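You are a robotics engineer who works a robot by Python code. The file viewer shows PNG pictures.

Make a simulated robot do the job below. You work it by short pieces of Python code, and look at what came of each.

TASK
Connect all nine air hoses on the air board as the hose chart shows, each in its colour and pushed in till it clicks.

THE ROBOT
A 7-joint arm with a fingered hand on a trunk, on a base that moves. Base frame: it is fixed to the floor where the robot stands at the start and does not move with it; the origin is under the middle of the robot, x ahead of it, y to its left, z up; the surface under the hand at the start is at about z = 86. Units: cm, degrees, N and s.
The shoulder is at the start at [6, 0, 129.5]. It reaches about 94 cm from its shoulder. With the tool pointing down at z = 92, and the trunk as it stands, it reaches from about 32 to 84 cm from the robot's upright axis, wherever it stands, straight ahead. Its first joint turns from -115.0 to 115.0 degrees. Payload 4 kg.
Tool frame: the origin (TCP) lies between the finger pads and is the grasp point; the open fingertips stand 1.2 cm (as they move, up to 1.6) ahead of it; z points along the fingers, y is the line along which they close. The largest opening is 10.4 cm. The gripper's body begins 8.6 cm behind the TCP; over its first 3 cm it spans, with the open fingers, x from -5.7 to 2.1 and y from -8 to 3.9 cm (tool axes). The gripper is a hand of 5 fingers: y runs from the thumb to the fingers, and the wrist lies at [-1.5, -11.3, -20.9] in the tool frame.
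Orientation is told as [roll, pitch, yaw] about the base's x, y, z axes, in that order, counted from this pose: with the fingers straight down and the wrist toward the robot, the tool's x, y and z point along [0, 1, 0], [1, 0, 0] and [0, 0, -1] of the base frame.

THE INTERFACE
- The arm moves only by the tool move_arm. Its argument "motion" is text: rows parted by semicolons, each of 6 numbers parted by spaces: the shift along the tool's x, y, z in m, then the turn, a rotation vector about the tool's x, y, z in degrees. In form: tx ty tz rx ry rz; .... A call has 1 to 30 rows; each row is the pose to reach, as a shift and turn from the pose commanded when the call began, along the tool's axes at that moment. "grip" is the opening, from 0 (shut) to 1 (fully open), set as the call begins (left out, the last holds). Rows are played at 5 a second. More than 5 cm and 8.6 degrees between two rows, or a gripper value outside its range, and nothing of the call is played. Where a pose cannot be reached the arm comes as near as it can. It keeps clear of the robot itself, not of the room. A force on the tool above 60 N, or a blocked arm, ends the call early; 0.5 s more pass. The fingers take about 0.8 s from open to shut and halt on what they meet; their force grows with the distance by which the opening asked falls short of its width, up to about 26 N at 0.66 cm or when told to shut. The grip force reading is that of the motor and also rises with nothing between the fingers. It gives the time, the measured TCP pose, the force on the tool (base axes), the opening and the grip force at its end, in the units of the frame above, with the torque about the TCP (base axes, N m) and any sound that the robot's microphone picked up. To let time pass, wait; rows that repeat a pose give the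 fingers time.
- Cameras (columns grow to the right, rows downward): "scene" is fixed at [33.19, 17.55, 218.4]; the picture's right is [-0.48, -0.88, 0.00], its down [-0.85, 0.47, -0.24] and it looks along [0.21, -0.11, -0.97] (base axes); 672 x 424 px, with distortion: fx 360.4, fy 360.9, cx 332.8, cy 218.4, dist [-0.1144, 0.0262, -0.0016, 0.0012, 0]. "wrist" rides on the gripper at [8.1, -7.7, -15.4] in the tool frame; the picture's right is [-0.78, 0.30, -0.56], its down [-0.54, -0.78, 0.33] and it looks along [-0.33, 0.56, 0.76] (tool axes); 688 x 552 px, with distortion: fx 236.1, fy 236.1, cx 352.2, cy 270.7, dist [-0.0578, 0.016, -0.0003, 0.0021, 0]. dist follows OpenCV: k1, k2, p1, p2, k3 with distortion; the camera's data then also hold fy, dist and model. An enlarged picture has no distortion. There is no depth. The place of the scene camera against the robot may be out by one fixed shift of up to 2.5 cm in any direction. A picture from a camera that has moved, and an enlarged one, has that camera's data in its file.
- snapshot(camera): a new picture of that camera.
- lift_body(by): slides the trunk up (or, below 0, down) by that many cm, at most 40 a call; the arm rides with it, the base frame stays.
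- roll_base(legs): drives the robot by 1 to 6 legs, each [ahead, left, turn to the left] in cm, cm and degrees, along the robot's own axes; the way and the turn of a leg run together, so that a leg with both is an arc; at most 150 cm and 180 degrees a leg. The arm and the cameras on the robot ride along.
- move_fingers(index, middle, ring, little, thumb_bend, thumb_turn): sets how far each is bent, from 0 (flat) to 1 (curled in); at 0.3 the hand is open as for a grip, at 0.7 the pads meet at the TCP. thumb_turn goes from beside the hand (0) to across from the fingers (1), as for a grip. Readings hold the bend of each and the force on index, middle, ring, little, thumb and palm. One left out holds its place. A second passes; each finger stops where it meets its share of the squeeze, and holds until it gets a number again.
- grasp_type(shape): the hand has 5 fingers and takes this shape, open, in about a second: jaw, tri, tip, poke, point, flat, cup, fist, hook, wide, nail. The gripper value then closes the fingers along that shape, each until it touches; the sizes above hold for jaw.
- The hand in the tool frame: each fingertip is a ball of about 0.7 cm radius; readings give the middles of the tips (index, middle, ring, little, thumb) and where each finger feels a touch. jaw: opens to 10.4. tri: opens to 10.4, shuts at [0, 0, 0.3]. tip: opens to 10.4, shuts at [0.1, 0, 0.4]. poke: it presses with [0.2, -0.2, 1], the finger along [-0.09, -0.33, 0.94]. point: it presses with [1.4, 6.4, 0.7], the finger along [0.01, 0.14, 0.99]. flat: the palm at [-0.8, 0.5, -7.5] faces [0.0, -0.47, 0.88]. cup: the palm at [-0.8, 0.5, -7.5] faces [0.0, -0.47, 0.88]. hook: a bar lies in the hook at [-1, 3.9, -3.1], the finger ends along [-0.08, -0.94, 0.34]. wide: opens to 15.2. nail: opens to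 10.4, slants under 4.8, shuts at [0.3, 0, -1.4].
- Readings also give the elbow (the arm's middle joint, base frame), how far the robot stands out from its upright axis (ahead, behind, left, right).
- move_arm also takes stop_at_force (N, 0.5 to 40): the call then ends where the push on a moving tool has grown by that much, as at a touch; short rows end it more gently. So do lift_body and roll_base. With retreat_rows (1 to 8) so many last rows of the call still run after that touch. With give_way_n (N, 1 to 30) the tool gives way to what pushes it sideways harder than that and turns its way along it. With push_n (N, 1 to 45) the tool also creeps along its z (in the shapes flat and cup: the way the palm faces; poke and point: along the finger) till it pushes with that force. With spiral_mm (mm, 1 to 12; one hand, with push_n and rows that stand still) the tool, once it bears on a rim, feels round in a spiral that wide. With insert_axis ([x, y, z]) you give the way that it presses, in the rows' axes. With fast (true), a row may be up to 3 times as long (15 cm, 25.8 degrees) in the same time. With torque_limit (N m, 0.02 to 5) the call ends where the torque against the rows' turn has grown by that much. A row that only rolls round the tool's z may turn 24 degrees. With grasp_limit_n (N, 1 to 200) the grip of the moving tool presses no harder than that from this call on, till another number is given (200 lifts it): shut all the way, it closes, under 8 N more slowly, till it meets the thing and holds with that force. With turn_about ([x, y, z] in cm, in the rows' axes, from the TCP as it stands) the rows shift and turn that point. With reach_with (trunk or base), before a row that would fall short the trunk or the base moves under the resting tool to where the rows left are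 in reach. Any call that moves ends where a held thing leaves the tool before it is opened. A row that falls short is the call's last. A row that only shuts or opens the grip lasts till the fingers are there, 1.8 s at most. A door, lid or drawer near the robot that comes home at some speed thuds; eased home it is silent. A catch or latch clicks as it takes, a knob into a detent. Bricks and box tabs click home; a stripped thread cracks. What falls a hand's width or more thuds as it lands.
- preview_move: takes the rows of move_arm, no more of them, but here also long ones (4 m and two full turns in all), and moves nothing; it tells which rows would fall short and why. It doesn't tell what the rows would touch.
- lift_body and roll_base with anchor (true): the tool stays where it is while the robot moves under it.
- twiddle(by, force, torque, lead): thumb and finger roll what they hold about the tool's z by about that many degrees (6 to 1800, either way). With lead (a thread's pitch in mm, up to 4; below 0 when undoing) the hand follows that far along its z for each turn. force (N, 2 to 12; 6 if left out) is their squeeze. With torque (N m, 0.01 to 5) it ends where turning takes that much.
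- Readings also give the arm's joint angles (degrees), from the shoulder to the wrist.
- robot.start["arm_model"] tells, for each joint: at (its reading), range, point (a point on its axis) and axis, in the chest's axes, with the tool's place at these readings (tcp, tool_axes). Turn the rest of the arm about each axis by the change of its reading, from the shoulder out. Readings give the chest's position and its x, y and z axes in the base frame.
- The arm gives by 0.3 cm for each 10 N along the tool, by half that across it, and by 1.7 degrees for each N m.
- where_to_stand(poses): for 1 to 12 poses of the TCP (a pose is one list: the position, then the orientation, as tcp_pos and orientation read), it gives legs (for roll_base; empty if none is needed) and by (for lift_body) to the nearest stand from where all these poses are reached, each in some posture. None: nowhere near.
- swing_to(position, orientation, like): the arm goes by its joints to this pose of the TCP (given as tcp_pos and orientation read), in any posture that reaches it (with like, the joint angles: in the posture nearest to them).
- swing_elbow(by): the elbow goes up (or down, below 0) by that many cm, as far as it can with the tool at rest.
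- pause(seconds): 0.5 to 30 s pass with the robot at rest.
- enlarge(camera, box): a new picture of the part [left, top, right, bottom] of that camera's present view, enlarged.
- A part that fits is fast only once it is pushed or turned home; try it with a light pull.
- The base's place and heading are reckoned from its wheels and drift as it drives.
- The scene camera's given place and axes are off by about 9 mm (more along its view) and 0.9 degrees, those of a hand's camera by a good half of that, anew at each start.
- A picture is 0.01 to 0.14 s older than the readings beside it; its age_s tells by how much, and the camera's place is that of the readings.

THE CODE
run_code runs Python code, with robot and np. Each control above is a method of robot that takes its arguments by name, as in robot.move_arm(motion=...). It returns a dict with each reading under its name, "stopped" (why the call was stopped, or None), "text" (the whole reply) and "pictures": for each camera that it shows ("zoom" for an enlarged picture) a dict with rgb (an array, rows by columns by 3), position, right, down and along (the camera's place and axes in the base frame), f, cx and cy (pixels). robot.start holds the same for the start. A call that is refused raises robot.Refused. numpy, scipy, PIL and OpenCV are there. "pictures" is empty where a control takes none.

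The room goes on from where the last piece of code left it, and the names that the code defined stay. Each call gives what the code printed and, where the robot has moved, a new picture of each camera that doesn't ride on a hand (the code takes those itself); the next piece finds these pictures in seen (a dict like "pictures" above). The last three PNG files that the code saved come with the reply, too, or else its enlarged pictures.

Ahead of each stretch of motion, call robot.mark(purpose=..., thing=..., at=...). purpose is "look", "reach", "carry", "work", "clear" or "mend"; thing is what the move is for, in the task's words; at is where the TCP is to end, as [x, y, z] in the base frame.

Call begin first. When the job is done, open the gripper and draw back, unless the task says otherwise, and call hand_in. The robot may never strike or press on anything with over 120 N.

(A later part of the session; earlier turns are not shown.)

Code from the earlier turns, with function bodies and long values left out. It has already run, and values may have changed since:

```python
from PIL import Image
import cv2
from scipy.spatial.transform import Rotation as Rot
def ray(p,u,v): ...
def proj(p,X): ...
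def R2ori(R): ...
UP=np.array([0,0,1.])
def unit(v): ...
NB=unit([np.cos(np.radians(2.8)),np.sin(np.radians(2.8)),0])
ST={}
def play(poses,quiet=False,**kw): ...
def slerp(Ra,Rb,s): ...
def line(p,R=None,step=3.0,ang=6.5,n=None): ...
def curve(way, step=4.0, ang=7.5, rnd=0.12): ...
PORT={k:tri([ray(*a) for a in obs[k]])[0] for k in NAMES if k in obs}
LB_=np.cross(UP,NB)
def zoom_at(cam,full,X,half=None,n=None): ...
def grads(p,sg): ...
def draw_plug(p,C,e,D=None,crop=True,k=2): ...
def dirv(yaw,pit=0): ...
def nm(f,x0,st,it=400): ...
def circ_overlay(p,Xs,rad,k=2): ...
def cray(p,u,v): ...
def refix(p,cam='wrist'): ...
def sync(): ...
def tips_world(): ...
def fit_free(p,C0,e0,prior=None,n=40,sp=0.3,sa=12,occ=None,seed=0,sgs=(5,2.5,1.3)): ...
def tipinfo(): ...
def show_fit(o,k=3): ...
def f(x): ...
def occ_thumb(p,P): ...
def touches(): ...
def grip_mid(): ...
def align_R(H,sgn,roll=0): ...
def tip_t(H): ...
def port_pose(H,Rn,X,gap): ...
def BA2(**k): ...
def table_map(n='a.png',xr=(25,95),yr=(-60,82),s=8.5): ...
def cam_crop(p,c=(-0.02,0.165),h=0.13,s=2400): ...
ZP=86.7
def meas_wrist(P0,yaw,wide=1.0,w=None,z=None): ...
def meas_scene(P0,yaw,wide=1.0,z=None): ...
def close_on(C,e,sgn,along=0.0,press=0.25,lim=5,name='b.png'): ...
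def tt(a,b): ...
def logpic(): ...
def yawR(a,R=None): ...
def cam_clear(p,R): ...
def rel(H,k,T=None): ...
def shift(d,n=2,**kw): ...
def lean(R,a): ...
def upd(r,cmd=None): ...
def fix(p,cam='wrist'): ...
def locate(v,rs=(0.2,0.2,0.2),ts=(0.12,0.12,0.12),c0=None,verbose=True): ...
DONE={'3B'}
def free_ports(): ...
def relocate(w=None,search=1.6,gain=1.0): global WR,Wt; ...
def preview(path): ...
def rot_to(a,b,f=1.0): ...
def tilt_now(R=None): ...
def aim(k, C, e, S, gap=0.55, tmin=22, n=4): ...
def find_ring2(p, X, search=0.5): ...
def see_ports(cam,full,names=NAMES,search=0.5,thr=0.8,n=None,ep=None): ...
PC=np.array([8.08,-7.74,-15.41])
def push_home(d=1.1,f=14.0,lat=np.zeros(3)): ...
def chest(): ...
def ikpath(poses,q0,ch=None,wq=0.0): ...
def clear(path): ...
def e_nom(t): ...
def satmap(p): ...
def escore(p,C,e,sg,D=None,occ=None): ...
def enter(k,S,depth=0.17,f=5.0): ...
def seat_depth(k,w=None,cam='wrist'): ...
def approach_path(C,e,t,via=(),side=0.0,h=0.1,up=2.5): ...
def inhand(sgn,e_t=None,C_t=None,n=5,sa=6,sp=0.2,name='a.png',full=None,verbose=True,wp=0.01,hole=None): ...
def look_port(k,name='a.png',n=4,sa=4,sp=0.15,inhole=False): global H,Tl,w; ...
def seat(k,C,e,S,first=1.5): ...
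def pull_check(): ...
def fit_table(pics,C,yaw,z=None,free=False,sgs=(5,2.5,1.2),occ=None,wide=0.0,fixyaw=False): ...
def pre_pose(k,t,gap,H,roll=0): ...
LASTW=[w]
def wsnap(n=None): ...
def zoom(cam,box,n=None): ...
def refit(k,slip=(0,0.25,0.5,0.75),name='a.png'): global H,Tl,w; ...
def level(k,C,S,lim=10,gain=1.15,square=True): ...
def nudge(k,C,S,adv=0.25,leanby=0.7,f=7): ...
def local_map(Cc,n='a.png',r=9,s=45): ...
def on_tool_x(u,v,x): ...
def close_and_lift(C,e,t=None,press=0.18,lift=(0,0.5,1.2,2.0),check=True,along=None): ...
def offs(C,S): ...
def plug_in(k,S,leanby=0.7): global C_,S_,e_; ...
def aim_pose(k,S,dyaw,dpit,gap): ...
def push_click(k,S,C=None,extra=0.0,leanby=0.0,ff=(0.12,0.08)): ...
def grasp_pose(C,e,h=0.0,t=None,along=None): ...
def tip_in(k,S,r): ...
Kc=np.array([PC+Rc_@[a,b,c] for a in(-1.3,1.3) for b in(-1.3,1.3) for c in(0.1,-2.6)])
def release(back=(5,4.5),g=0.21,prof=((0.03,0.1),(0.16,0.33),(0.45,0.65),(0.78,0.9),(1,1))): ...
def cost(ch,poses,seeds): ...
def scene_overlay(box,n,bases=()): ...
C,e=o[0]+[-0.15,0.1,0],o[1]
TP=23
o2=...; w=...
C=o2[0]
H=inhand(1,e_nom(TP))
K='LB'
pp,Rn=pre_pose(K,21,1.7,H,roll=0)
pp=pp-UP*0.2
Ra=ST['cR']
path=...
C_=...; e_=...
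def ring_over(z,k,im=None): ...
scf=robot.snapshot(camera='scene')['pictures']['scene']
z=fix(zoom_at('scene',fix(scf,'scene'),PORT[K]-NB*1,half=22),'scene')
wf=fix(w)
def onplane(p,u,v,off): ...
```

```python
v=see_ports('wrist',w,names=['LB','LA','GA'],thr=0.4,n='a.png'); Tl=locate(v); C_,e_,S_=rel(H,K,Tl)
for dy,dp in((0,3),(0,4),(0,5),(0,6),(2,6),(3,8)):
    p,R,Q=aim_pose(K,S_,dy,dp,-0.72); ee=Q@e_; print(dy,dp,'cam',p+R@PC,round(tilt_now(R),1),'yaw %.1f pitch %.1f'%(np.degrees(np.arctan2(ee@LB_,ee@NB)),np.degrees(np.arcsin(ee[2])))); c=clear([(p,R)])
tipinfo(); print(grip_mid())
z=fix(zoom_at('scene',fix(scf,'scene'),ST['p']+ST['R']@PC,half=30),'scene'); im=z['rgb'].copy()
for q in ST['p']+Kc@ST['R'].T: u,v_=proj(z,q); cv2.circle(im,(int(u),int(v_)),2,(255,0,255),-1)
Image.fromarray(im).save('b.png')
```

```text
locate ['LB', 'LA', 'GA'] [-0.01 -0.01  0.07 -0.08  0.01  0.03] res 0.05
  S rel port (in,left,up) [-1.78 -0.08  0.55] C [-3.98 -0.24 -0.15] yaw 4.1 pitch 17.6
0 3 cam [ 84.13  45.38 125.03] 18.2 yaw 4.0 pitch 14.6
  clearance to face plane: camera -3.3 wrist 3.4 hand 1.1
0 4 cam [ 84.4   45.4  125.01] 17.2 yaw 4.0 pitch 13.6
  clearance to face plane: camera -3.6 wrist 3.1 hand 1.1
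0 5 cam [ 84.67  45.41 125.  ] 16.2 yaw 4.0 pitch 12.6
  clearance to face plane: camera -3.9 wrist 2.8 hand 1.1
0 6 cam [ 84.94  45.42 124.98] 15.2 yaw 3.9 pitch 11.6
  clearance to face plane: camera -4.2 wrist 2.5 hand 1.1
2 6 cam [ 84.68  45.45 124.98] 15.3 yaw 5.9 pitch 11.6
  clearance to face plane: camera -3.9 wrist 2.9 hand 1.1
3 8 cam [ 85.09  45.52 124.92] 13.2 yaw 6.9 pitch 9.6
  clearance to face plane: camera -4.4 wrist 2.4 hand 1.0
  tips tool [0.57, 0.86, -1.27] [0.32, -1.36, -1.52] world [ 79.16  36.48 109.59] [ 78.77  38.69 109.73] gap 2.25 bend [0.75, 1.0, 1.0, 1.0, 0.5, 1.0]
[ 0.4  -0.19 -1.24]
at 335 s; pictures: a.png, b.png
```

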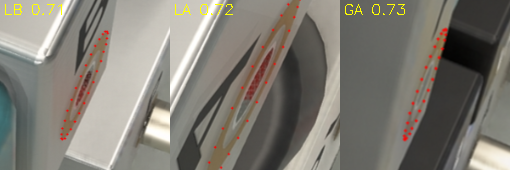

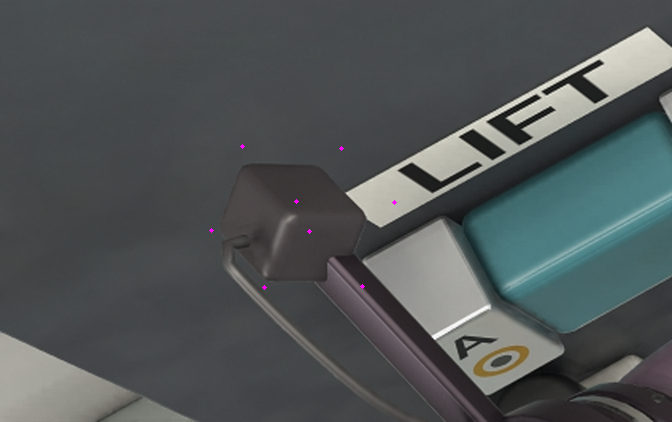

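```python
def look_port(k,name='a.png',n=4,sa=4,sp=0.15,inhole=False):
    global H,w,Tl
    w=wsnap(); near=sorted(free_ports(),key=lambda j:np.linalg.norm(PORT[j]-PORT[k]))[:4]
    v=see_ports('wrist',w,names=near,thr=0.6,search=0.4)
    if v['obs']: Tl=locate(v)
    else: print('  (no ring seen; last correction kept)')
    H=inhand(1,H['e'],H['C'],full=w,name=name,n=n,sa=sa,sp=sp,verbose=False,hole=Tl[0].T@(PORT[k]-Tl[1]) if inhole else None); print('  inhand',H['C'],H['e'],round(H['s'],3)); return rel(H,k,Tl)
def scene_check(k,C,e,n='c.png'):
    global scf
    scf=robot.snapshot(camera='scene')['pictures']['scene']
    z=fix(zoom_at('scene',fix(scf,'scene'),PORT[k]-NB*1,half=16),'scene'); Image.fromarray(ring_over(z,k,draw_plug(z,C,e,crop=False,k=1))).save(n)
p,R,Q=aim_pose(K,S_,0,2.2,0.62); p=p-UP*0.05; sync()
robot.mark(purpose='work',thing='push yellow plug into LIFT port B',at=[float(a) for a in p+NB*1.4+UP*0.6])
r=play(line(p,R,n=2)); C_,e_,S_=look_port(K); scene_check(K,C_,e_)
```

```text
t 335.8 p [80.38, 37.31, 107.67] o [19.0, 0.0, -88.9] F [0.0, 0.4, 0.0] w 0.64 gf 11.1 ff [10.1, 0.0, 0.1, 0.0, 9.8, 0.0] q [-25.5, 79.3, -81.3, 59.9, 51.1, 54.4, 70.5] stop None ['touch: [[0.37, 0.53, -0.99], -, -, -, [0.43, -0.78, -1.23]]', "joints allow a turn about the tool's z of: [50.0, -40.0]"]
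  (no ring seen; last correction kept)
  inhand [ 0.69 -0.23 -1.05] [ 1.   -0.07  0.06] 0.452
  S rel port (in,left,up) [-0.54  0.    0.07] C [-2.77 -0.1  -0.55] yaw 2.7 pitch 15.4
at 336 s; pictures: scene, a.png, c.png
```

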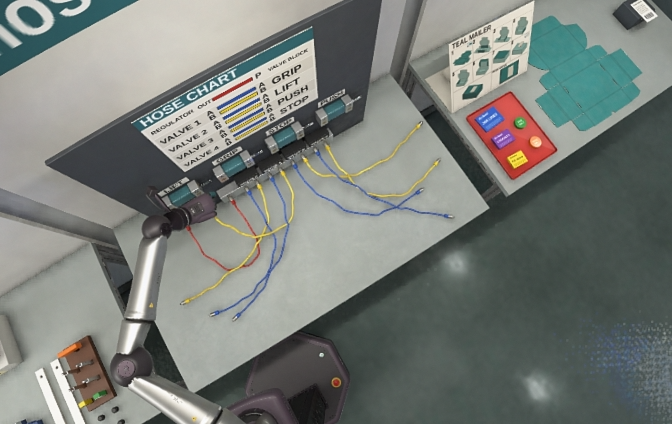

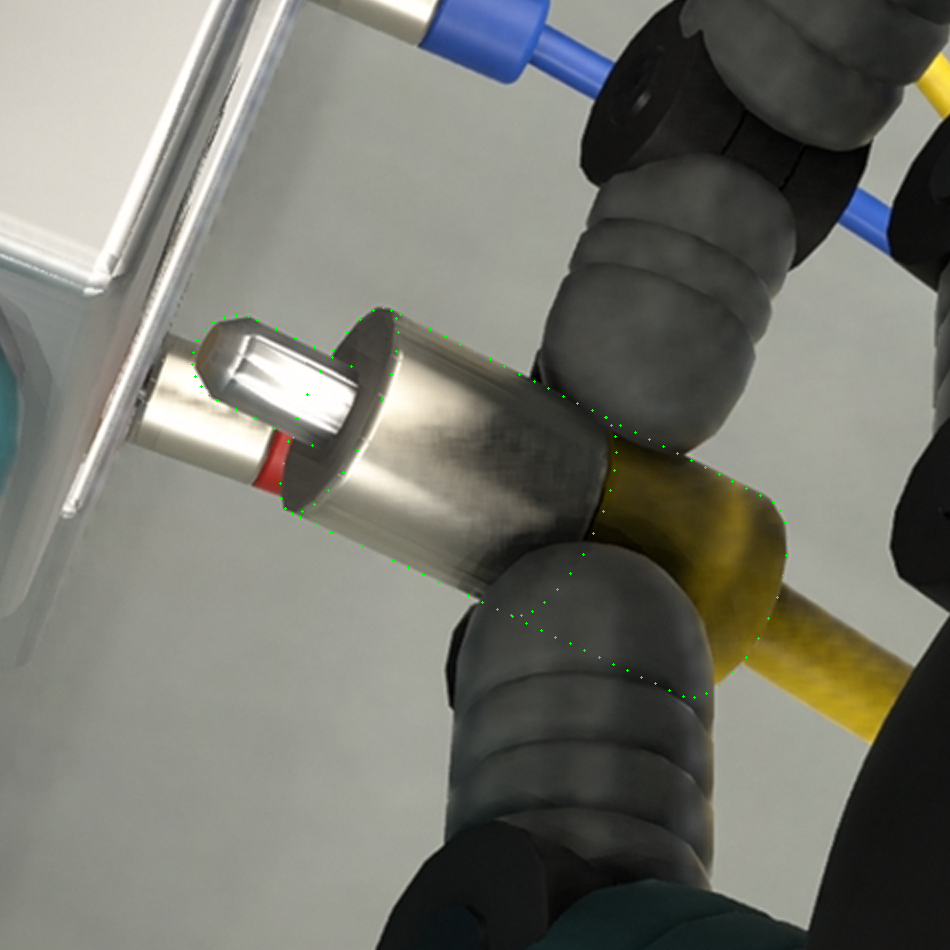

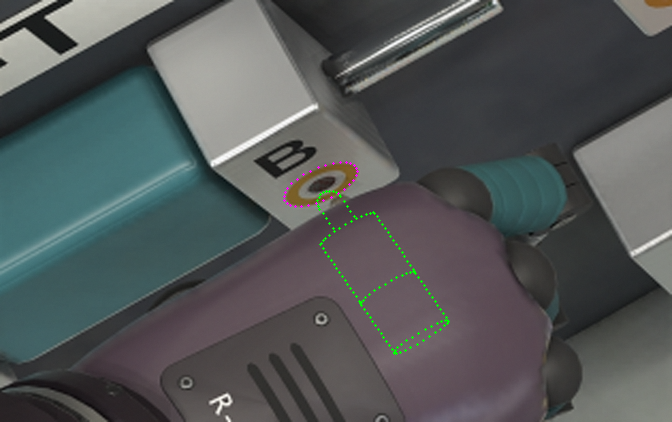

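```python
r=enter(K,S_,depth=0.2,f=4.0); C_,e_,S_=look_port(K,inhole=True); tipinfo(); scene_check(K,C_,e_); print(tip_in(K,S_,r),offs(C_,S_)); clear([(ST['p'],ST['R'])])
```

```text
t 338.3 p [81.08, 37.61, 107.82] o [19.0, -0.1, -88.7] F [-1.5, 1.4, 0.6] w 0.61 gf 20.9 ff [16.5, 0.0, 0.1, 0.0, 18.6, 0.0] q [-24.6, 79.6, -81.2, 57.8, 50.7, 55.0, 71.5] stop stopped in row 5: the force on the tool changed by as much as was asked; the commanded pose now lies on the row's line, as far along as the tool got ['touch: [[0.07, 0.47, -1.0], -, -, -, [0.38, -0.84, -1.0]]', "joints allow a turn about the tool's z of: [40.0, -40.0]", "stopped in row 5: the force on the tool changed by as much as was asked; the commanded pose now lies on the row's line, as far along as the tool got"]
  (no ring seen; last correction kept)
  inhand [ 0.65 -0.25 -1.  ] [ 1.   -0.03  0.04] 0.377
  S rel port (in,left,up) [ 0.09  0.1  -0.02] C [-2.13  0.07 -0.68] yaw 0.7 pitch 16.5
  tips tool [0.45, 0.94, -1.44] [0.3, -1.22, -1.51] world [ 80.82  36.77 109.24] [ 80.6   38.93 109.25] gap 2.17 bend [0.75, 1.0, 1.0, 1.0, 0.5, 1.0]
  tip in: True
True 0.657340122622799
  clearance to face plane: camera -2.4 wrist 4.3 hand 1.8
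at 342 s; pictures: scene, a.png, c.png
```

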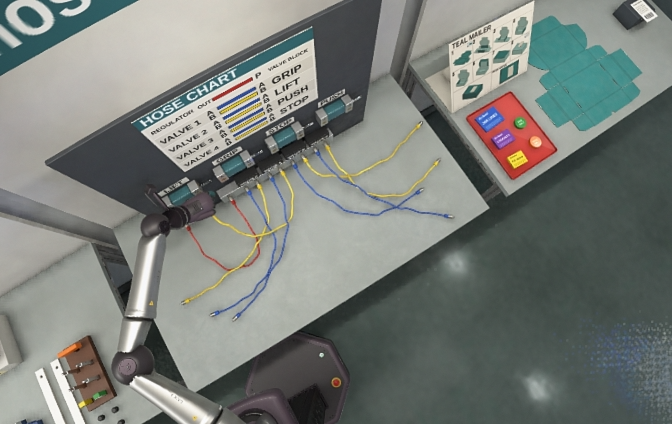

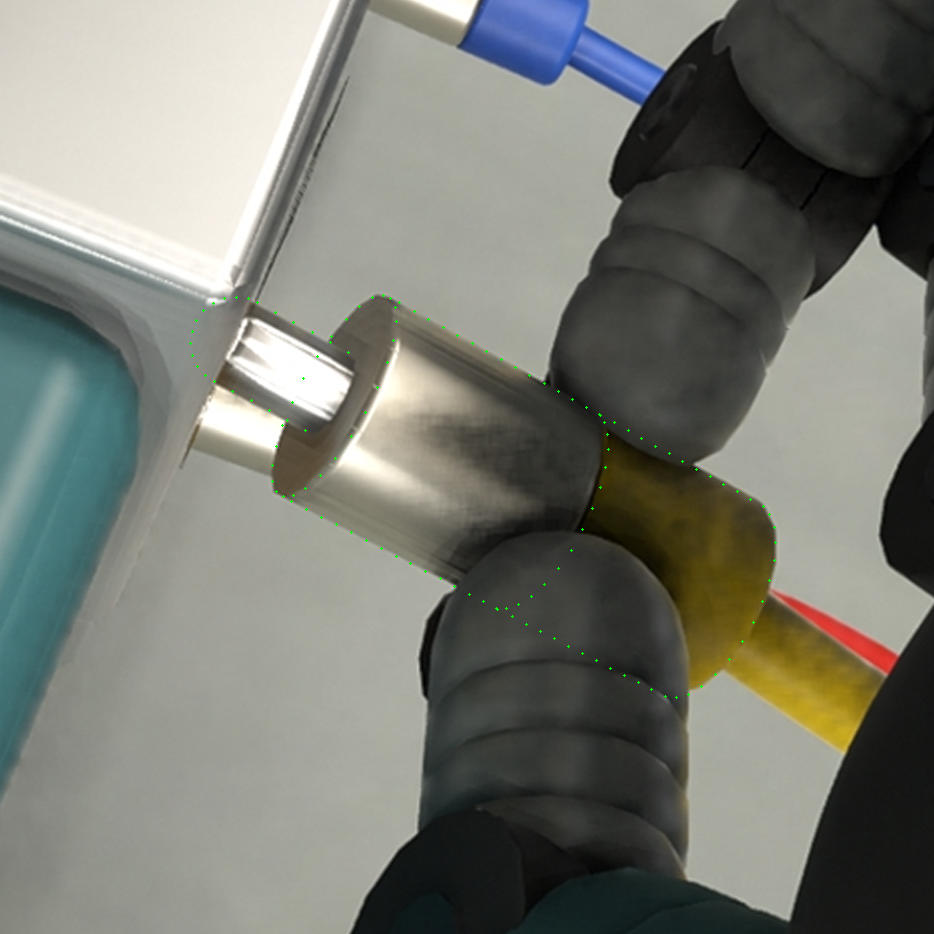

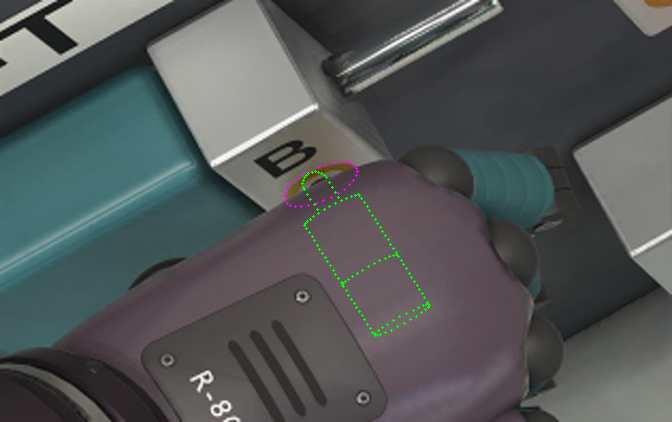

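```python
def lever(k,C,S,Fw=4.5,gain=1.0,step=0.16):
    F=-np.array(ST['r']['contact_force'])@NB; m=ST['p']+ST['R']@grip_mid(); e=unit(S-C); L=(S-(Tl[0]@m+Tl[1]))@e
    lat=(e-NB*(e@NB))*L*gain; grow=L*(1-e@NB); adv=np.clip((Fw-F)*0.05,0,0.2); p0=ST['cp'].copy(); R=ST['cR']; n=int(np.ceil(np.linalg.norm(lat)/step))
    ps=[(p0+NB*adv,R)]+[(p0+NB*(adv-0.5*grow*(1-(1-i/n)**2))+lat*i/n,R) for i in range(1,n+1)]
    print('  lever',lat,'L',round(L,2)); return play(ps,stop_at_force=9)
r=lever(K,C_,S_); H['e']=ST['R'].T@unit(NB+UP*0.05); C_,e_,S_=look_port(K,inhole=True,sa=7,n=5); tipinfo(); clear([(ST['p'],ST['R'])])
```

```text
lever [-0.    0.03  0.76] L 2.67
t 343.7 p [81.08, 37.45, 108.33] o [18.8, 0.0, -88.9] F [-2.4, 1.0, -3.5] w 0.44 gf 26.2 ff [20.3, 0.1, 0.0, 0.0, 23.1, 0.0] q [-24.3, 79.0, -81.4, 57.3, 50.2, 55.8, 71.5] stop None ['touch: [[0.33, 0.31, -0.92], -, -, -, [0.49, -0.86, -0.87]]', "joints allow a turn about the tool's z of: [40.0, -40.0]"]
  (no ring seen; last correction kept)
  inhand [ 0.49 -0.25 -0.83] [ 0.97 -0.09  0.21] 0.398
  S rel port (in,left,up) [0.02 0.01 0.02] C [-2.27 -0.14 -0.25] yaw 3.8 pitch 6.7
  tips tool [0.39, 0.79, -1.37] [0.2, -1.31, -1.44] world [ 80.74  36.7  109.79] [ 80.49  38.79 109.8 ] gap 2.11 bend [0.75, 1.0, 1.0, 1.0, 0.5, 1.0]
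  clearance to face plane: camera -2.5 wrist 4.2 hand 1.8
at 344 s; pictures: scene, a.png
```

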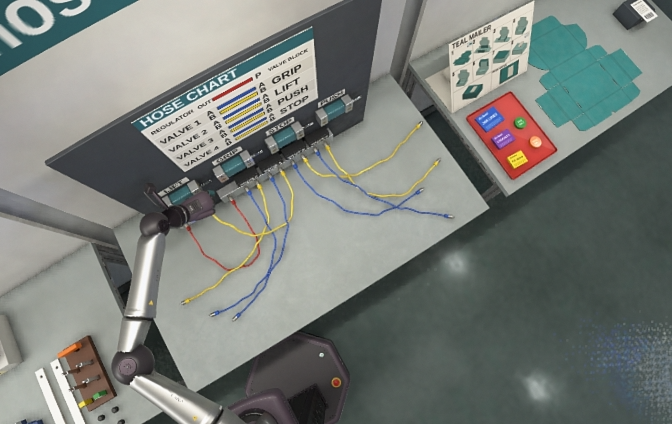

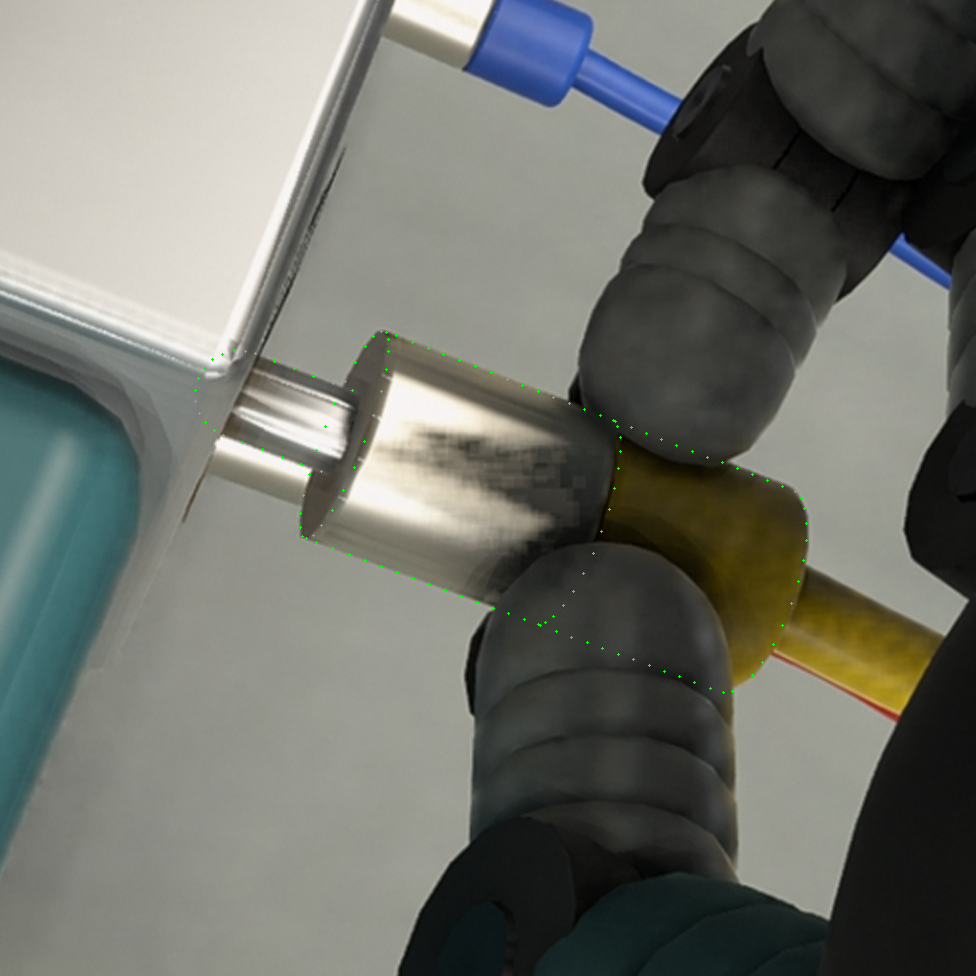

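```python
def push2(k,S,rot=0.0,lat=(0,0),leanby=0.0,extra=0.0,Fmax=21):
    # rot: turn of the hand about the tip (tip down) in the first two rows; lat: (left,up) feed; leanby: lean back about the pinch in the second half
    F=-np.array(ST['r']['contact_force'])@NB; d0=(S-PORT[k])@NB; d=(0.72-d0)+0.15+0.05*(16-F)+extra
    p0=ST['cp'].copy(); Ra=ST['cR'].copy(); piv=grip_mid(); Sx=Tl[0].T@(S-Tl[1])+(ST['cp']-ST['p']); n=int(np.ceil(d/0.17)); ps=[]
    for i in range(1,n+1):
        Q=Rot.from_rotvec(LB_*np.radians(rot*min(1,i/2))).as_matrix(); pw=Sx+Q@(p0+Ra@piv-Sx)
        R=lean(Q@Ra,leanby*min(1,max(0,2*i/n-0.9))); ps.append((pw+NB*d*i/n+(LB_*lat[0]+UP*lat[1])*min(1,i/3)-R@piv,R))
    r=play(ps,stop_at_force=max(8,Fmax-F)); snap='snap' in r['text']
    w=wsnap(); zoom_at('wrist',fix(w),PORT[k]-NB*1.5,n='b.png'); clear([(ST['p'],ST['R'])]); tipinfo()
    return snap
ok=push2(K,S_,rot=2.0,lat=(0.12,0.0),leanby=1.0); print('snap',ok)
```

```text
t 346.3 p [82.15, 37.38, 108.64] o [17.6, -0.2, -89.0] F [-14.7, 3.2, -1.0] w 0.4 gf 26.2 ff [23.5, 0.0, 0.0, 0.0, 27.0, 0.1] q [-21.4, 79.8, -81.5, 51.0, 48.9, 59.2, 73.9] stop None ['touch: [[0.14, 0.46, -0.77], -, -, -, [0.12, -0.84, -0.8]]', "joints allow a turn about the tool's z of: [30.0, -50.0]", 'heard: snap']
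  clearance to face plane: camera -4.0 wrist 2.7 hand 0.6
  tips tool [0.25, 0.94, -1.29] [-0.01, -1.34, -1.4] world [ 81.77  36.79 109.9 ] [ 81.44  39.06 109.92] gap 2.3 bend [0.75, 1.0, 1.0, 1.0, 0.5, 1.0]
snap True
at 347 s; pictures: scene, b.png
```

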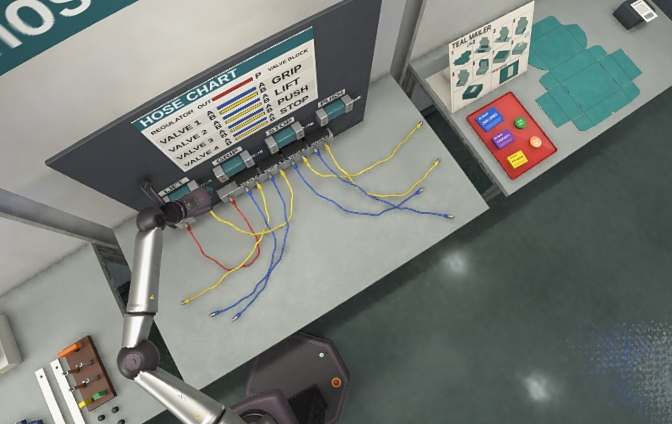

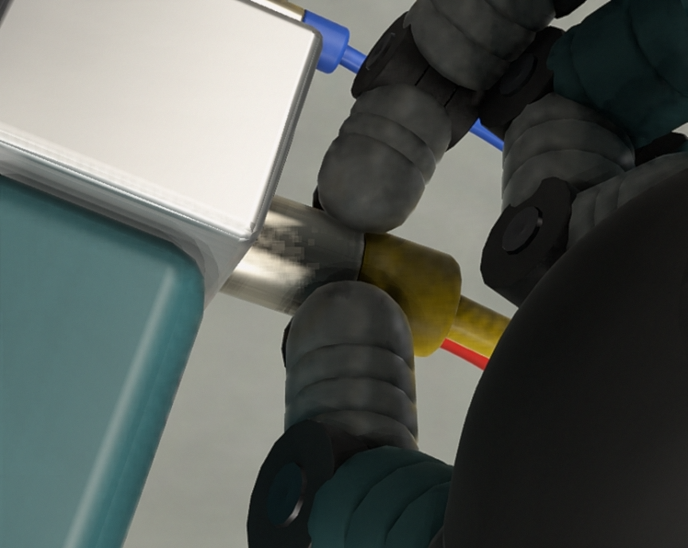

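```python
print('torque',ST['r']['ft_torque'],'F',ST['r']['contact_force'])
wf=fix(LASTW[0]); print('lens past face',(wf['position']-PORT['3B'])@NB)
Image.fromarray(LASTW[0]['rgb']).save('c.png')
r=pull_check(); print('torque',r['ft_torque']); w=wsnap(); tipinfo()
H=inhand(1,ST['R'].T@NB,ST['R'].T@(PORT[K]-NB*1.65-ST['p']),full=w,name='a.png',n=3,sa=3,verbose=False,hole=PORT[K]); rel(H,K,Tl)
```

```text
torque [-0.01, -0.12, 0.03] F [-14.7, 3.2, -1.0]
lens past face 1.9510836097045612
t 347.6 p [82.11, 37.7, 108.56] o [17.9, -0.1, -88.7] F [5.0, 2.5, -2.3] w 0.36 gf 26.0 ff [21.2, 0.1, 0.0, 0.0, 22.7, 0.0] q [-22.8, 79.2, -81.3, 53.7, 49.0, 57.9, 72.6] stop None ['touch: [[0.27, 0.46, -0.93], -, -, -, [0.18, -0.92, -0.72]]', "joints allow a turn about the tool's z of: [30.0, -50.0]"]
torque [-0.02, 0.03, 0.05]
  tips tool [0.41, 0.82, -1.3] [0.5, -1.28, -1.34] world [ 81.71  36.96 109.79] [ 81.73  39.06 109.85] gap 2.1 bend [0.75, 1.0, 1.0, 1.0, 0.5, 1.0]
  S rel port (in,left,up) [0.85 0.1  0.05] C [-1.46  0.17 -0.13] yaw -1.6 pitch 4.5
at 348 s; pictures: scene, c.png, a.png
```

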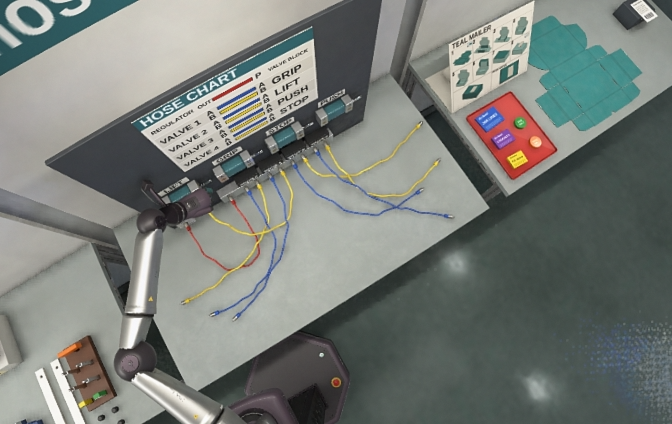

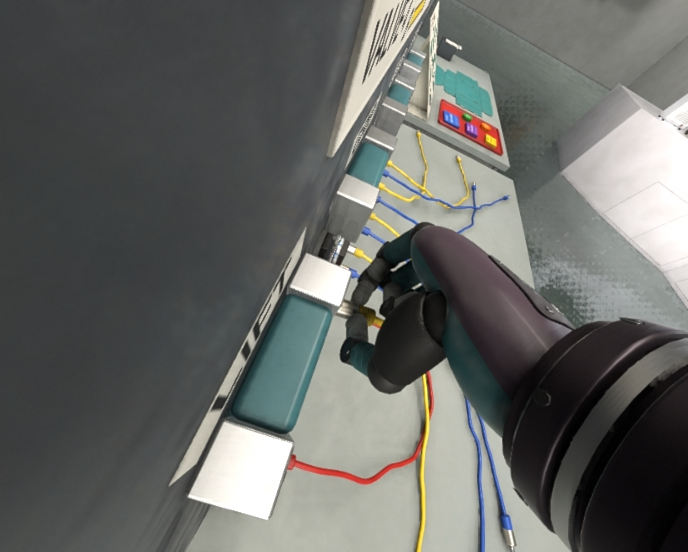

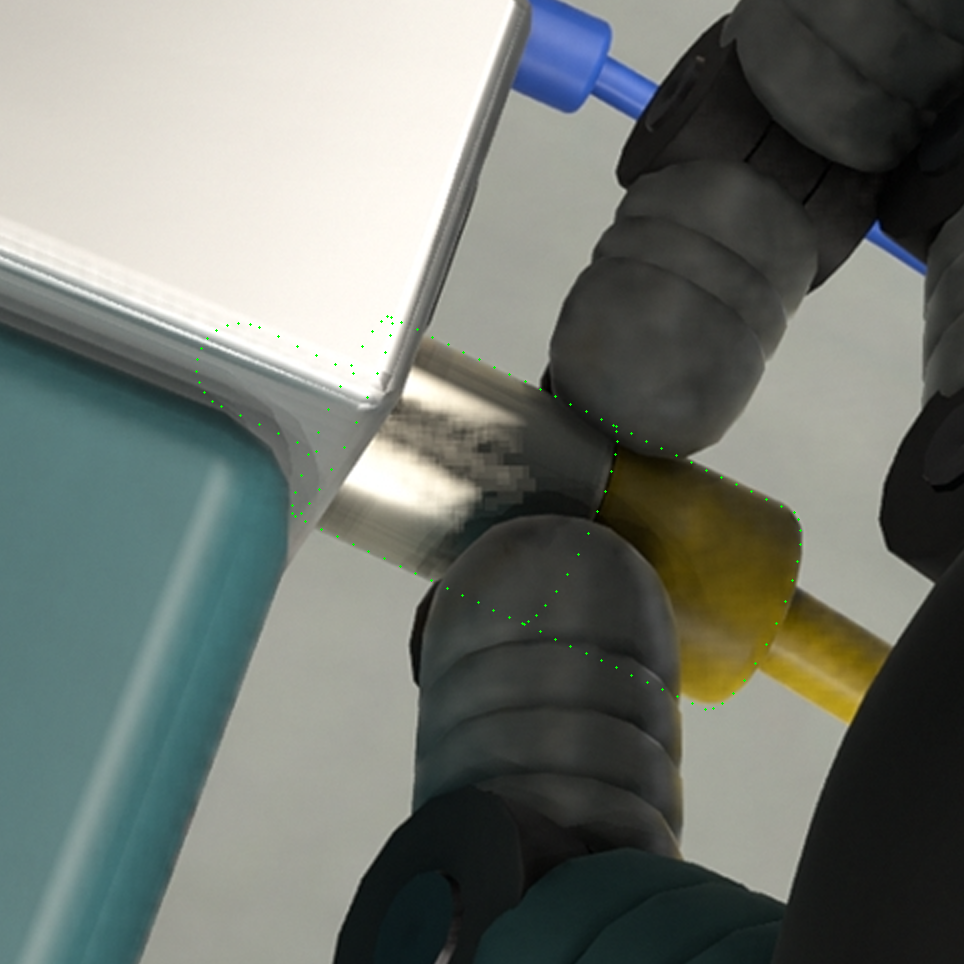

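```python
DONE.add(K)
robot.mark(purpose='clear',thing='yellow plug in LIFT port B',at=[float(a) for a in ST['p']-NB*7+UP*4])
r=release(back=(7,4.0),prof=((0.03,0.1),(0.13,0.33),(0.36,0.65),(0.62,0.88),(0.85,0.98),(1,1))); scf=table_map()
Image.fromarray(seat_depth(K,cam='scene')).save('b.png')
```

```text
t 349.7 p [74.81, 37.33, 112.68] o [17.7, -0.1, -88.8] F [0.2, -1.1, 0.2] w 2.17 gf 0.0 ff [0.0, 0.1, 0.0, 0.0, 0.0, 0.1] q [-32.3, 71.7, -82.6, 73.2, 48.6, 53.3, 62.8] stop None ["joints allow a turn about the tool's z of: [80.0, -50.0]"]
  LB scene gap 0.14 side -0.04 score 0.59
at 350 s; pictures: scene, a.png, b.png
```

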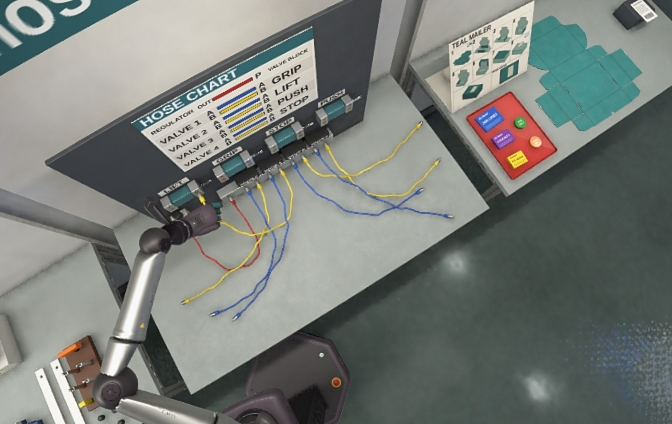

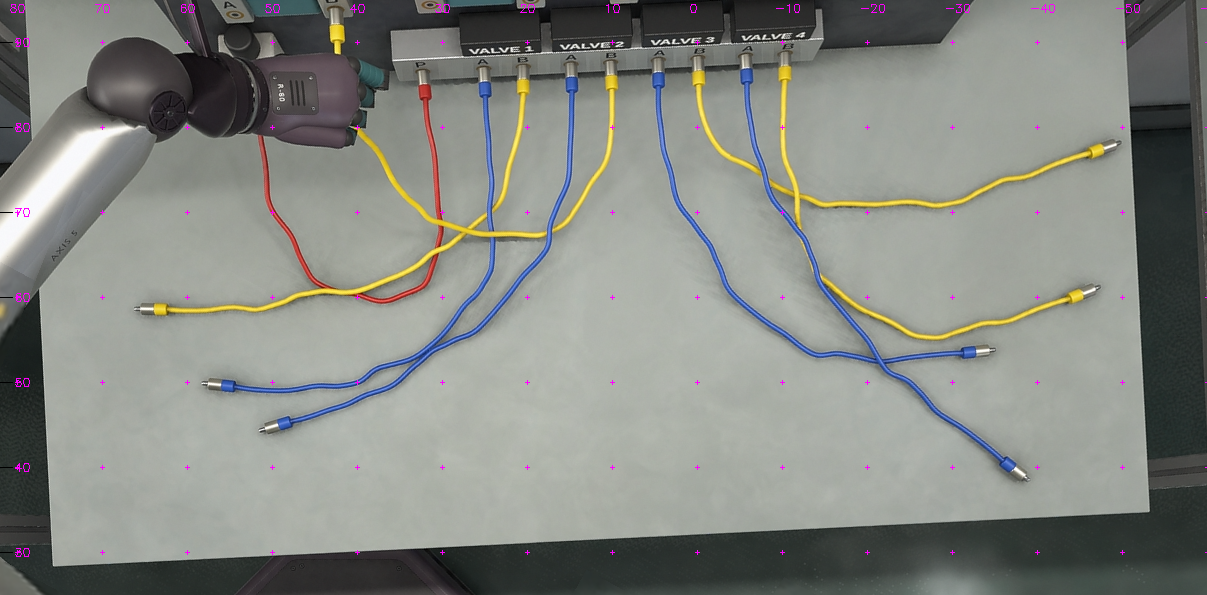

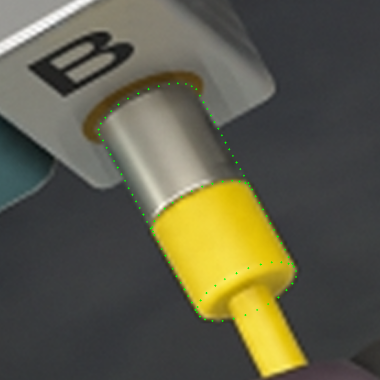

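```python
local_map(np.array([53,32,ZP]),n='a.png',r=8,s=60)
o,z_=meas_scene([44.9,49.4,ZP],108,1.0); print(o); local_map(o[0],n='b.png')
for k in ('P','1A','1B','2A','2B','3A','3B','4A','4B'): seat_depth(k,cam='scene')
C,e=o[0]+[-0.08,0.14,0],o[1]; TP=31; ROLL=0
path=approach_path(C,e,TP,via=[((61,43,108),0.4)],h=0.12); preview(path)
for (p,R),(q,er) in list(zip(path,ikpath(path,ST['r']['joint angles'])))[::2]: print(p,R2ori(R),np.round(q),round(er,2))
```

```text
(array([45.04, 49.12, 86.7 ]), array([-0.29,  0.96,  0.  ]), np.float64(106.87789007288742), np.float64(0.5313795492512274))
  P scene gap 0.07 side -0.14 score 0.54
  1A scene gap 0.11 side -0.03 score 0.54
  1B scene gap 0.02 side 0.09 score 0.50
  2A scene gap 0.06 side -0.00 score 0.52
  2B scene gap 0.10 side -0.03 score 0.52
  3A scene gap 0.04 side 0.04 score 0.51
  3B scene gap 0.08 side -0.02 score 0.53
  4A scene gap 0.10 side -0.05 score 0.52
  4B scene gap 0.04 side 0.10 score 0.48
17 ['every row is in reach']
[ 73.81  37.74 112.45] [ 17.89   0.14 -86.57] [-34.  71. -82.  76.  49.  51.  60.] 0.0
[ 69.51  39.5  110.96] [ 19.28   1.51 -73.16] [-38.  59. -73.  93.  55.  35.  36.] 0.0
[ 64.9   41.4  109.35] [ 21.09   2.57 -58.72] [-32.  41. -56. 107.  63.  18.   5.] 0.0
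[ 60.44  43.18 107.21] [ 23.12   3.15 -44.24] [-22.  32. -45. 117. 100.  19. -50.] 0.01
[ 56.57  44.54 102.97] [ 25.22   3.21 -29.7 ] [-18.  38. -46. 123. 115.  39. -78.] 0.0
[52.74 45.88 98.6 ] [ 27.28   2.73 -15.17] [-10.  47. -43. 124. 116.  56. -95.] 0.0
[49.   47.19 94.35] [29.1   1.79 -1.04] [  -3.   56.  -40.  123.  112.   68. -109.] 0.0
[45.57 48.64 89.63] [30.62  0.46 12.83] [   1.   66.  -36.  119.  108.   77. -122.] 0.0
[45.07 49.41 85.72] [31.    0.   16.88] [   2.   72.  -33.  115.  109.   77. -126.] 0.0
at 350 s; pictures: scene, a.png, b.png
```

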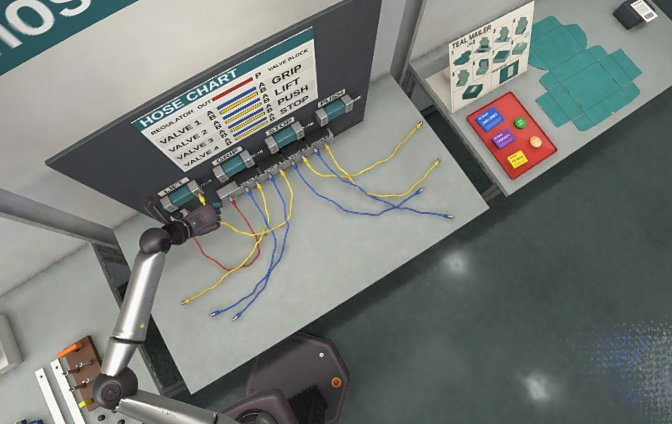

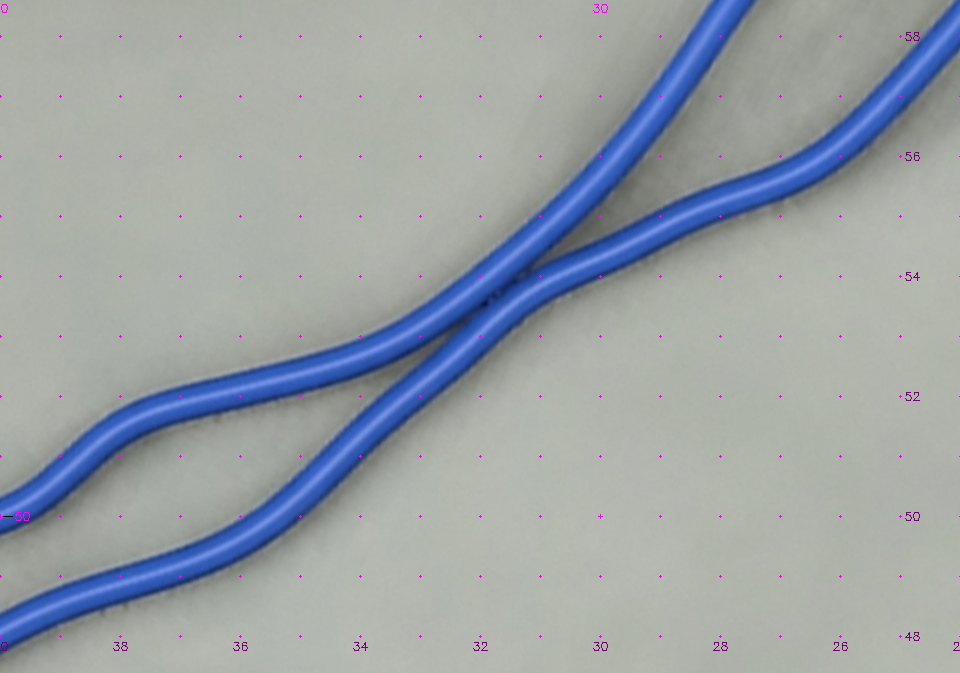

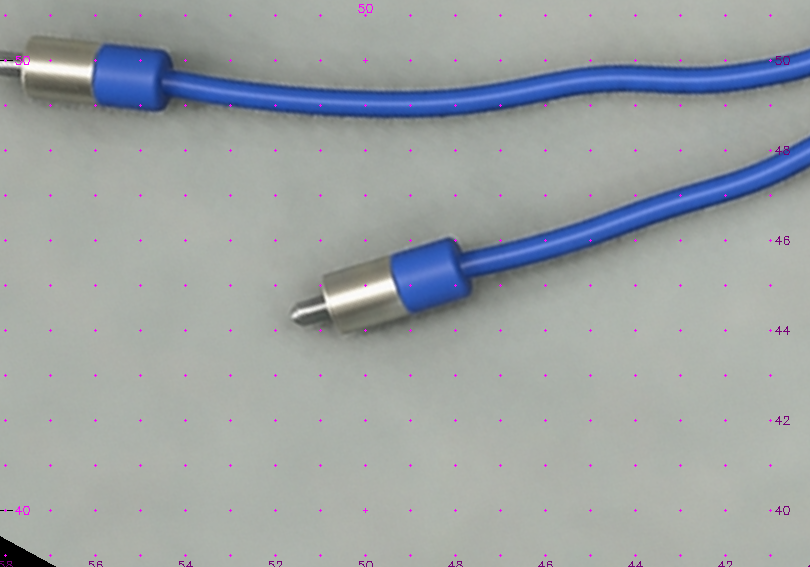

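```python
TP=28; ROLL=-2
path=approach_path(C,e,TP,via=[((61,43,108),0.4)],h=0.15)
if preview(path):
    robot.mark(purpose='reach',thing='free end of the blue hose from valve 2 port A',at=[float(a) for a in path[-1][0]])
    r=play(path,grip=0.21)
    err=np.linalg.norm(ST['p']-path[-1][0]); print('err',err)
    if r['stopped'] is None and err<0.6 and abs(r['contact_force'][2])<4:
        r=close_and_lift(C,e,t=TP,press=0.25,lift=None,check=True)
        r=play([(ST['cp'],ST['cR'])]*2,grip=0.0,grasp_limit_n=200); tipinfo(); H=inhand(1,e_nom(TP))
```

```text
17 ['every row is in reach']
t 353.9 p [45.46, 49.27, 85.49] o [28.2, -2.3, 16.6] F [-0.3, -0.7, 2.4] w 2.18 gf 0.1 ff [0.0, 0.1, 0.0, 0.1, 1.7, 0.0] q [6.0, 69.9, -29.1, 117.0, 110.6, 74.0, -132.3] stop None ['touch: [-, -, -, -, [-0.17, -2.01, -0.74]]', "joints allow a turn about the tool's z of: [360.0, -180.0]"]
err 0.24428793033387916
  seen [45.06 49.36 86.7 ] 107.0 0.56 expected [44.96 49.26 86.7 ] 106.9
t 355.9 p [45.45, 49.23, 85.46] o [27.8, -1.7, 16.5] F [0.0, -0.4, 3.2] w 0.77 gf 6.5 ff [6.8, 0.0, 0.0, 0.0, 8.4, 0.1] q [5.5, 69.7, -29.1, 117.0, 110.9, 73.2, -132.0] stop None ['mean force: [-0.26, -0.63, 3.54]', 'touch: [[0.31, 0.49, -1.27], -, -, -, [0.32, -0.83, -1.38]]', "joints allow a turn about the tool's z of: [360.0, -180.0]"]
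  tips tool [0.42, 1.02, -1.24] [0.27, -1.4, -1.54] world [46.09 49.37 86.78] [43.84 48.41 86.91] gap 2.44 bend [0.74, 1.0, 1.0, 1.0, 0.5, 1.0]
t 356.7 p [45.44, 49.28, 85.47] o [27.7, -2.0, 16.6] F [-1.2, -0.1, 4.2] w 0.62 gf 26.3 ff [24.3, 0.1, 0.0, 0.0, 25.8, 0.0] q [5.4, 69.7, -29.1, 117.0, 110.9, 73.1, -132.0] stop None ['mean force: [-0.26, -0.45, 3.45]', 'touch: [[0.32, 0.56, -1.21], -, -, -, [0.34, -0.93, -1.14]]', "joints allow a turn about the tool's z of: [360.0, -180.0]"]
  tips tool [0.39, 0.91, -1.28] [0.35, -1.31, -1.48] world [45.98 49.35 86.82] [43.88 48.58 86.9 ] gap 2.23 bend [0.75, 1.0, 1.0, 1.0, 0.5, 1.0]
  C [44.98 49.33 86.7 ] yaw 112.2 pitch -0.7 score 0.358 tool [ 0.61 -0.23 -1.13] [ 0.88 -0.1   0.47]
at 357 s; pictures: scene, c.png, a.png
```

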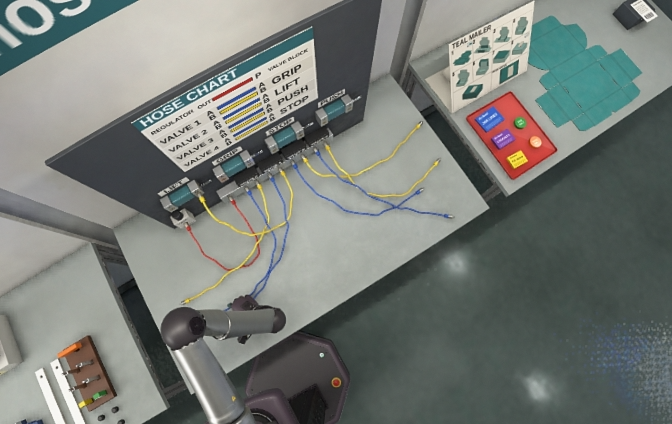

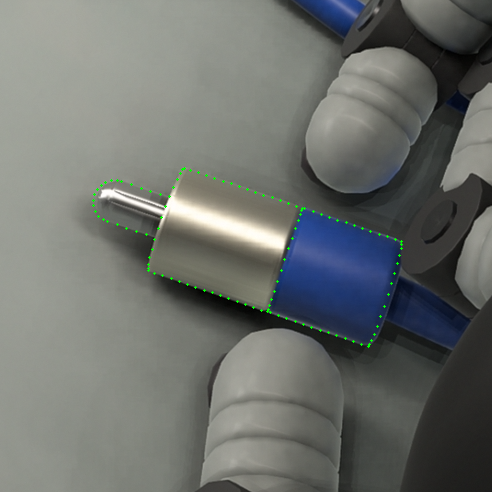

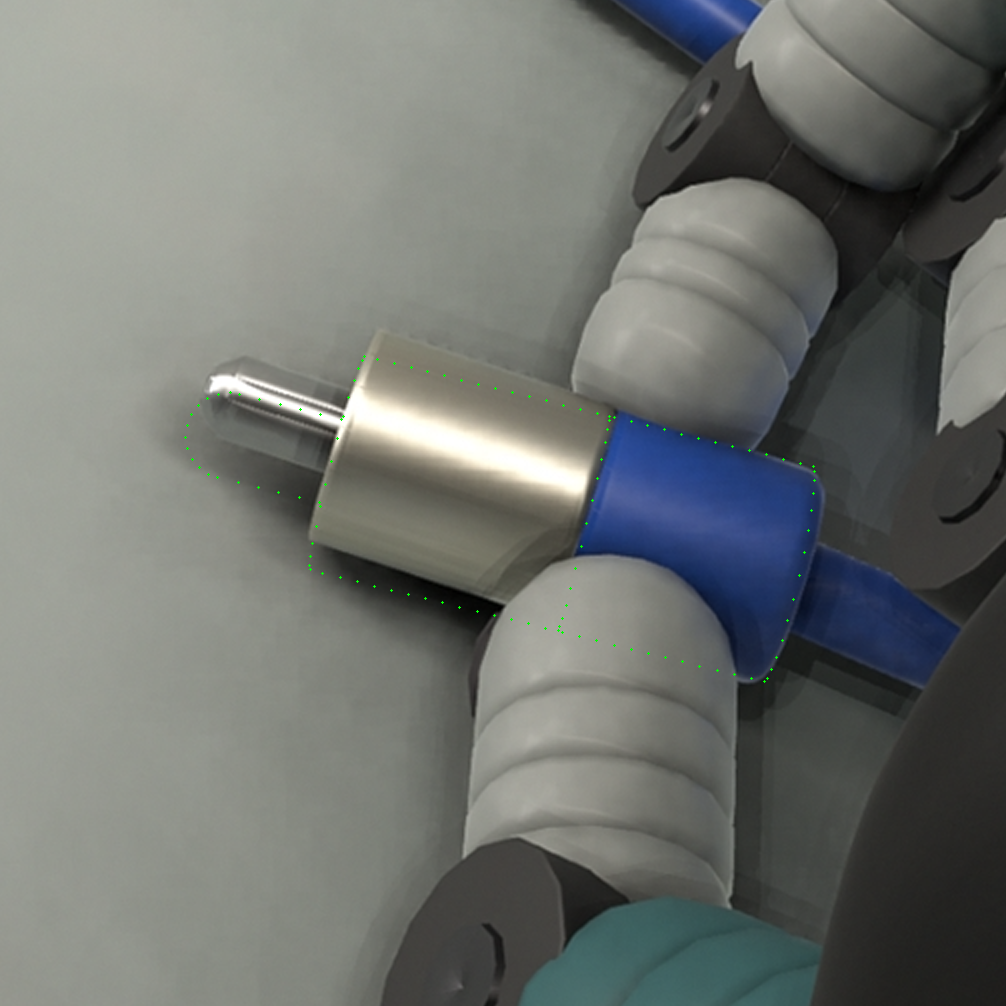

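```python
K='LA'; ROLL=0; H['e']=e_nom(28); H['C']=np.array([0.6,-0.2,-1.13])
pp,Rn=pre_pose(K,25,1.6,H,roll=0); pp=pp-UP*0.2; sync(); Ra=ST['cR']
path=curve([(ST['cp']+UP*3.5,slerp(Ra,Rn,0.03)),(np.array([50,50,95.]),slerp(Ra,Rn,0.35)),(np.array([61,49,103.]),slerp(Ra,Rn,0.8)),(pp-NB*5.5-UP*0.3,Rn),(pp,Rn)],step=3.4,ang=7.0)
print(pp,R2ori(Rn)); print([np.round(q) for q,_ in ikpath(path,ST['r']['joint angles'])][::4])
if preview(path) and clear(path)>-1.5:
    robot.mark(purpose='carry',thing='blue hose plug to LIFT port A',at=[float(a) for a in pp])
    r=play(path); C_,e_,S_=look_port(K,sa=10,n=6); tipinfo()
    Image.fromarray(w['rgb']).save('b.png')
```

```text
[ 78.72  47.37 108.23] [ 25.     0.   -87.14]
[array([   5.,   68.,  -29.,  118.,  111.,   73., -131.]), array([  -1.,   53.,  -29.,  130.,  128.,   62., -120.]), array([ -16.,   41.,  -29.,  132.,  157.,   38., -110.]), array([-44.,  44., -50., 120., 164.,   7., -78.]), array([-34.,  49., -42.,  89., 164., -30., -65.])]
20 ['every row is in reach']
  clearance to face plane: camera 1.4 wrist 8.1 hand 3.6
t 361.4 p [79.02, 47.39, 108.2] o [25.0, 0.2, -86.8] F [-0.8, 0.3, -0.5] w 0.54 gf 11.7 ff [11.8, 0.0, 0.0, 0.0, 11.3, 0.0] q [-14.9, 50.6, -16.9, 71.1, 142.7, -44.4, -54.6] stop None ['touch: [[0.34, 0.49, -1.17], -, -, -, [0.28, -0.83, -1.24]]', "joints allow a turn about the tool's z of: [260.0, -40.0]"]
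  locate ['LA', 'GA', 'GB', 'SA'] [ 0.04  0.01  0.06  0.07 -0.09 -0.01] res 0.28
  inhand [ 0.63 -0.21 -1.04] [0.94 0.05 0.35] 0.476
  S rel port (in,left,up) [-1.63 -0.02 -0.04] C [-3.93  0.07 -0.23] yaw -2.4 pitch 4.8
  tips tool [0.26, 0.94, -1.22] [0.33, -1.32, -1.48] world [ 78.34  46.56 109.37] [ 78.16  48.82 109.64] gap 2.28 bend [0.75, 1.0, 1.0, 1.0, 0.5, 1.0]
at 362 s; pictures: scene, a.png, b.png
```

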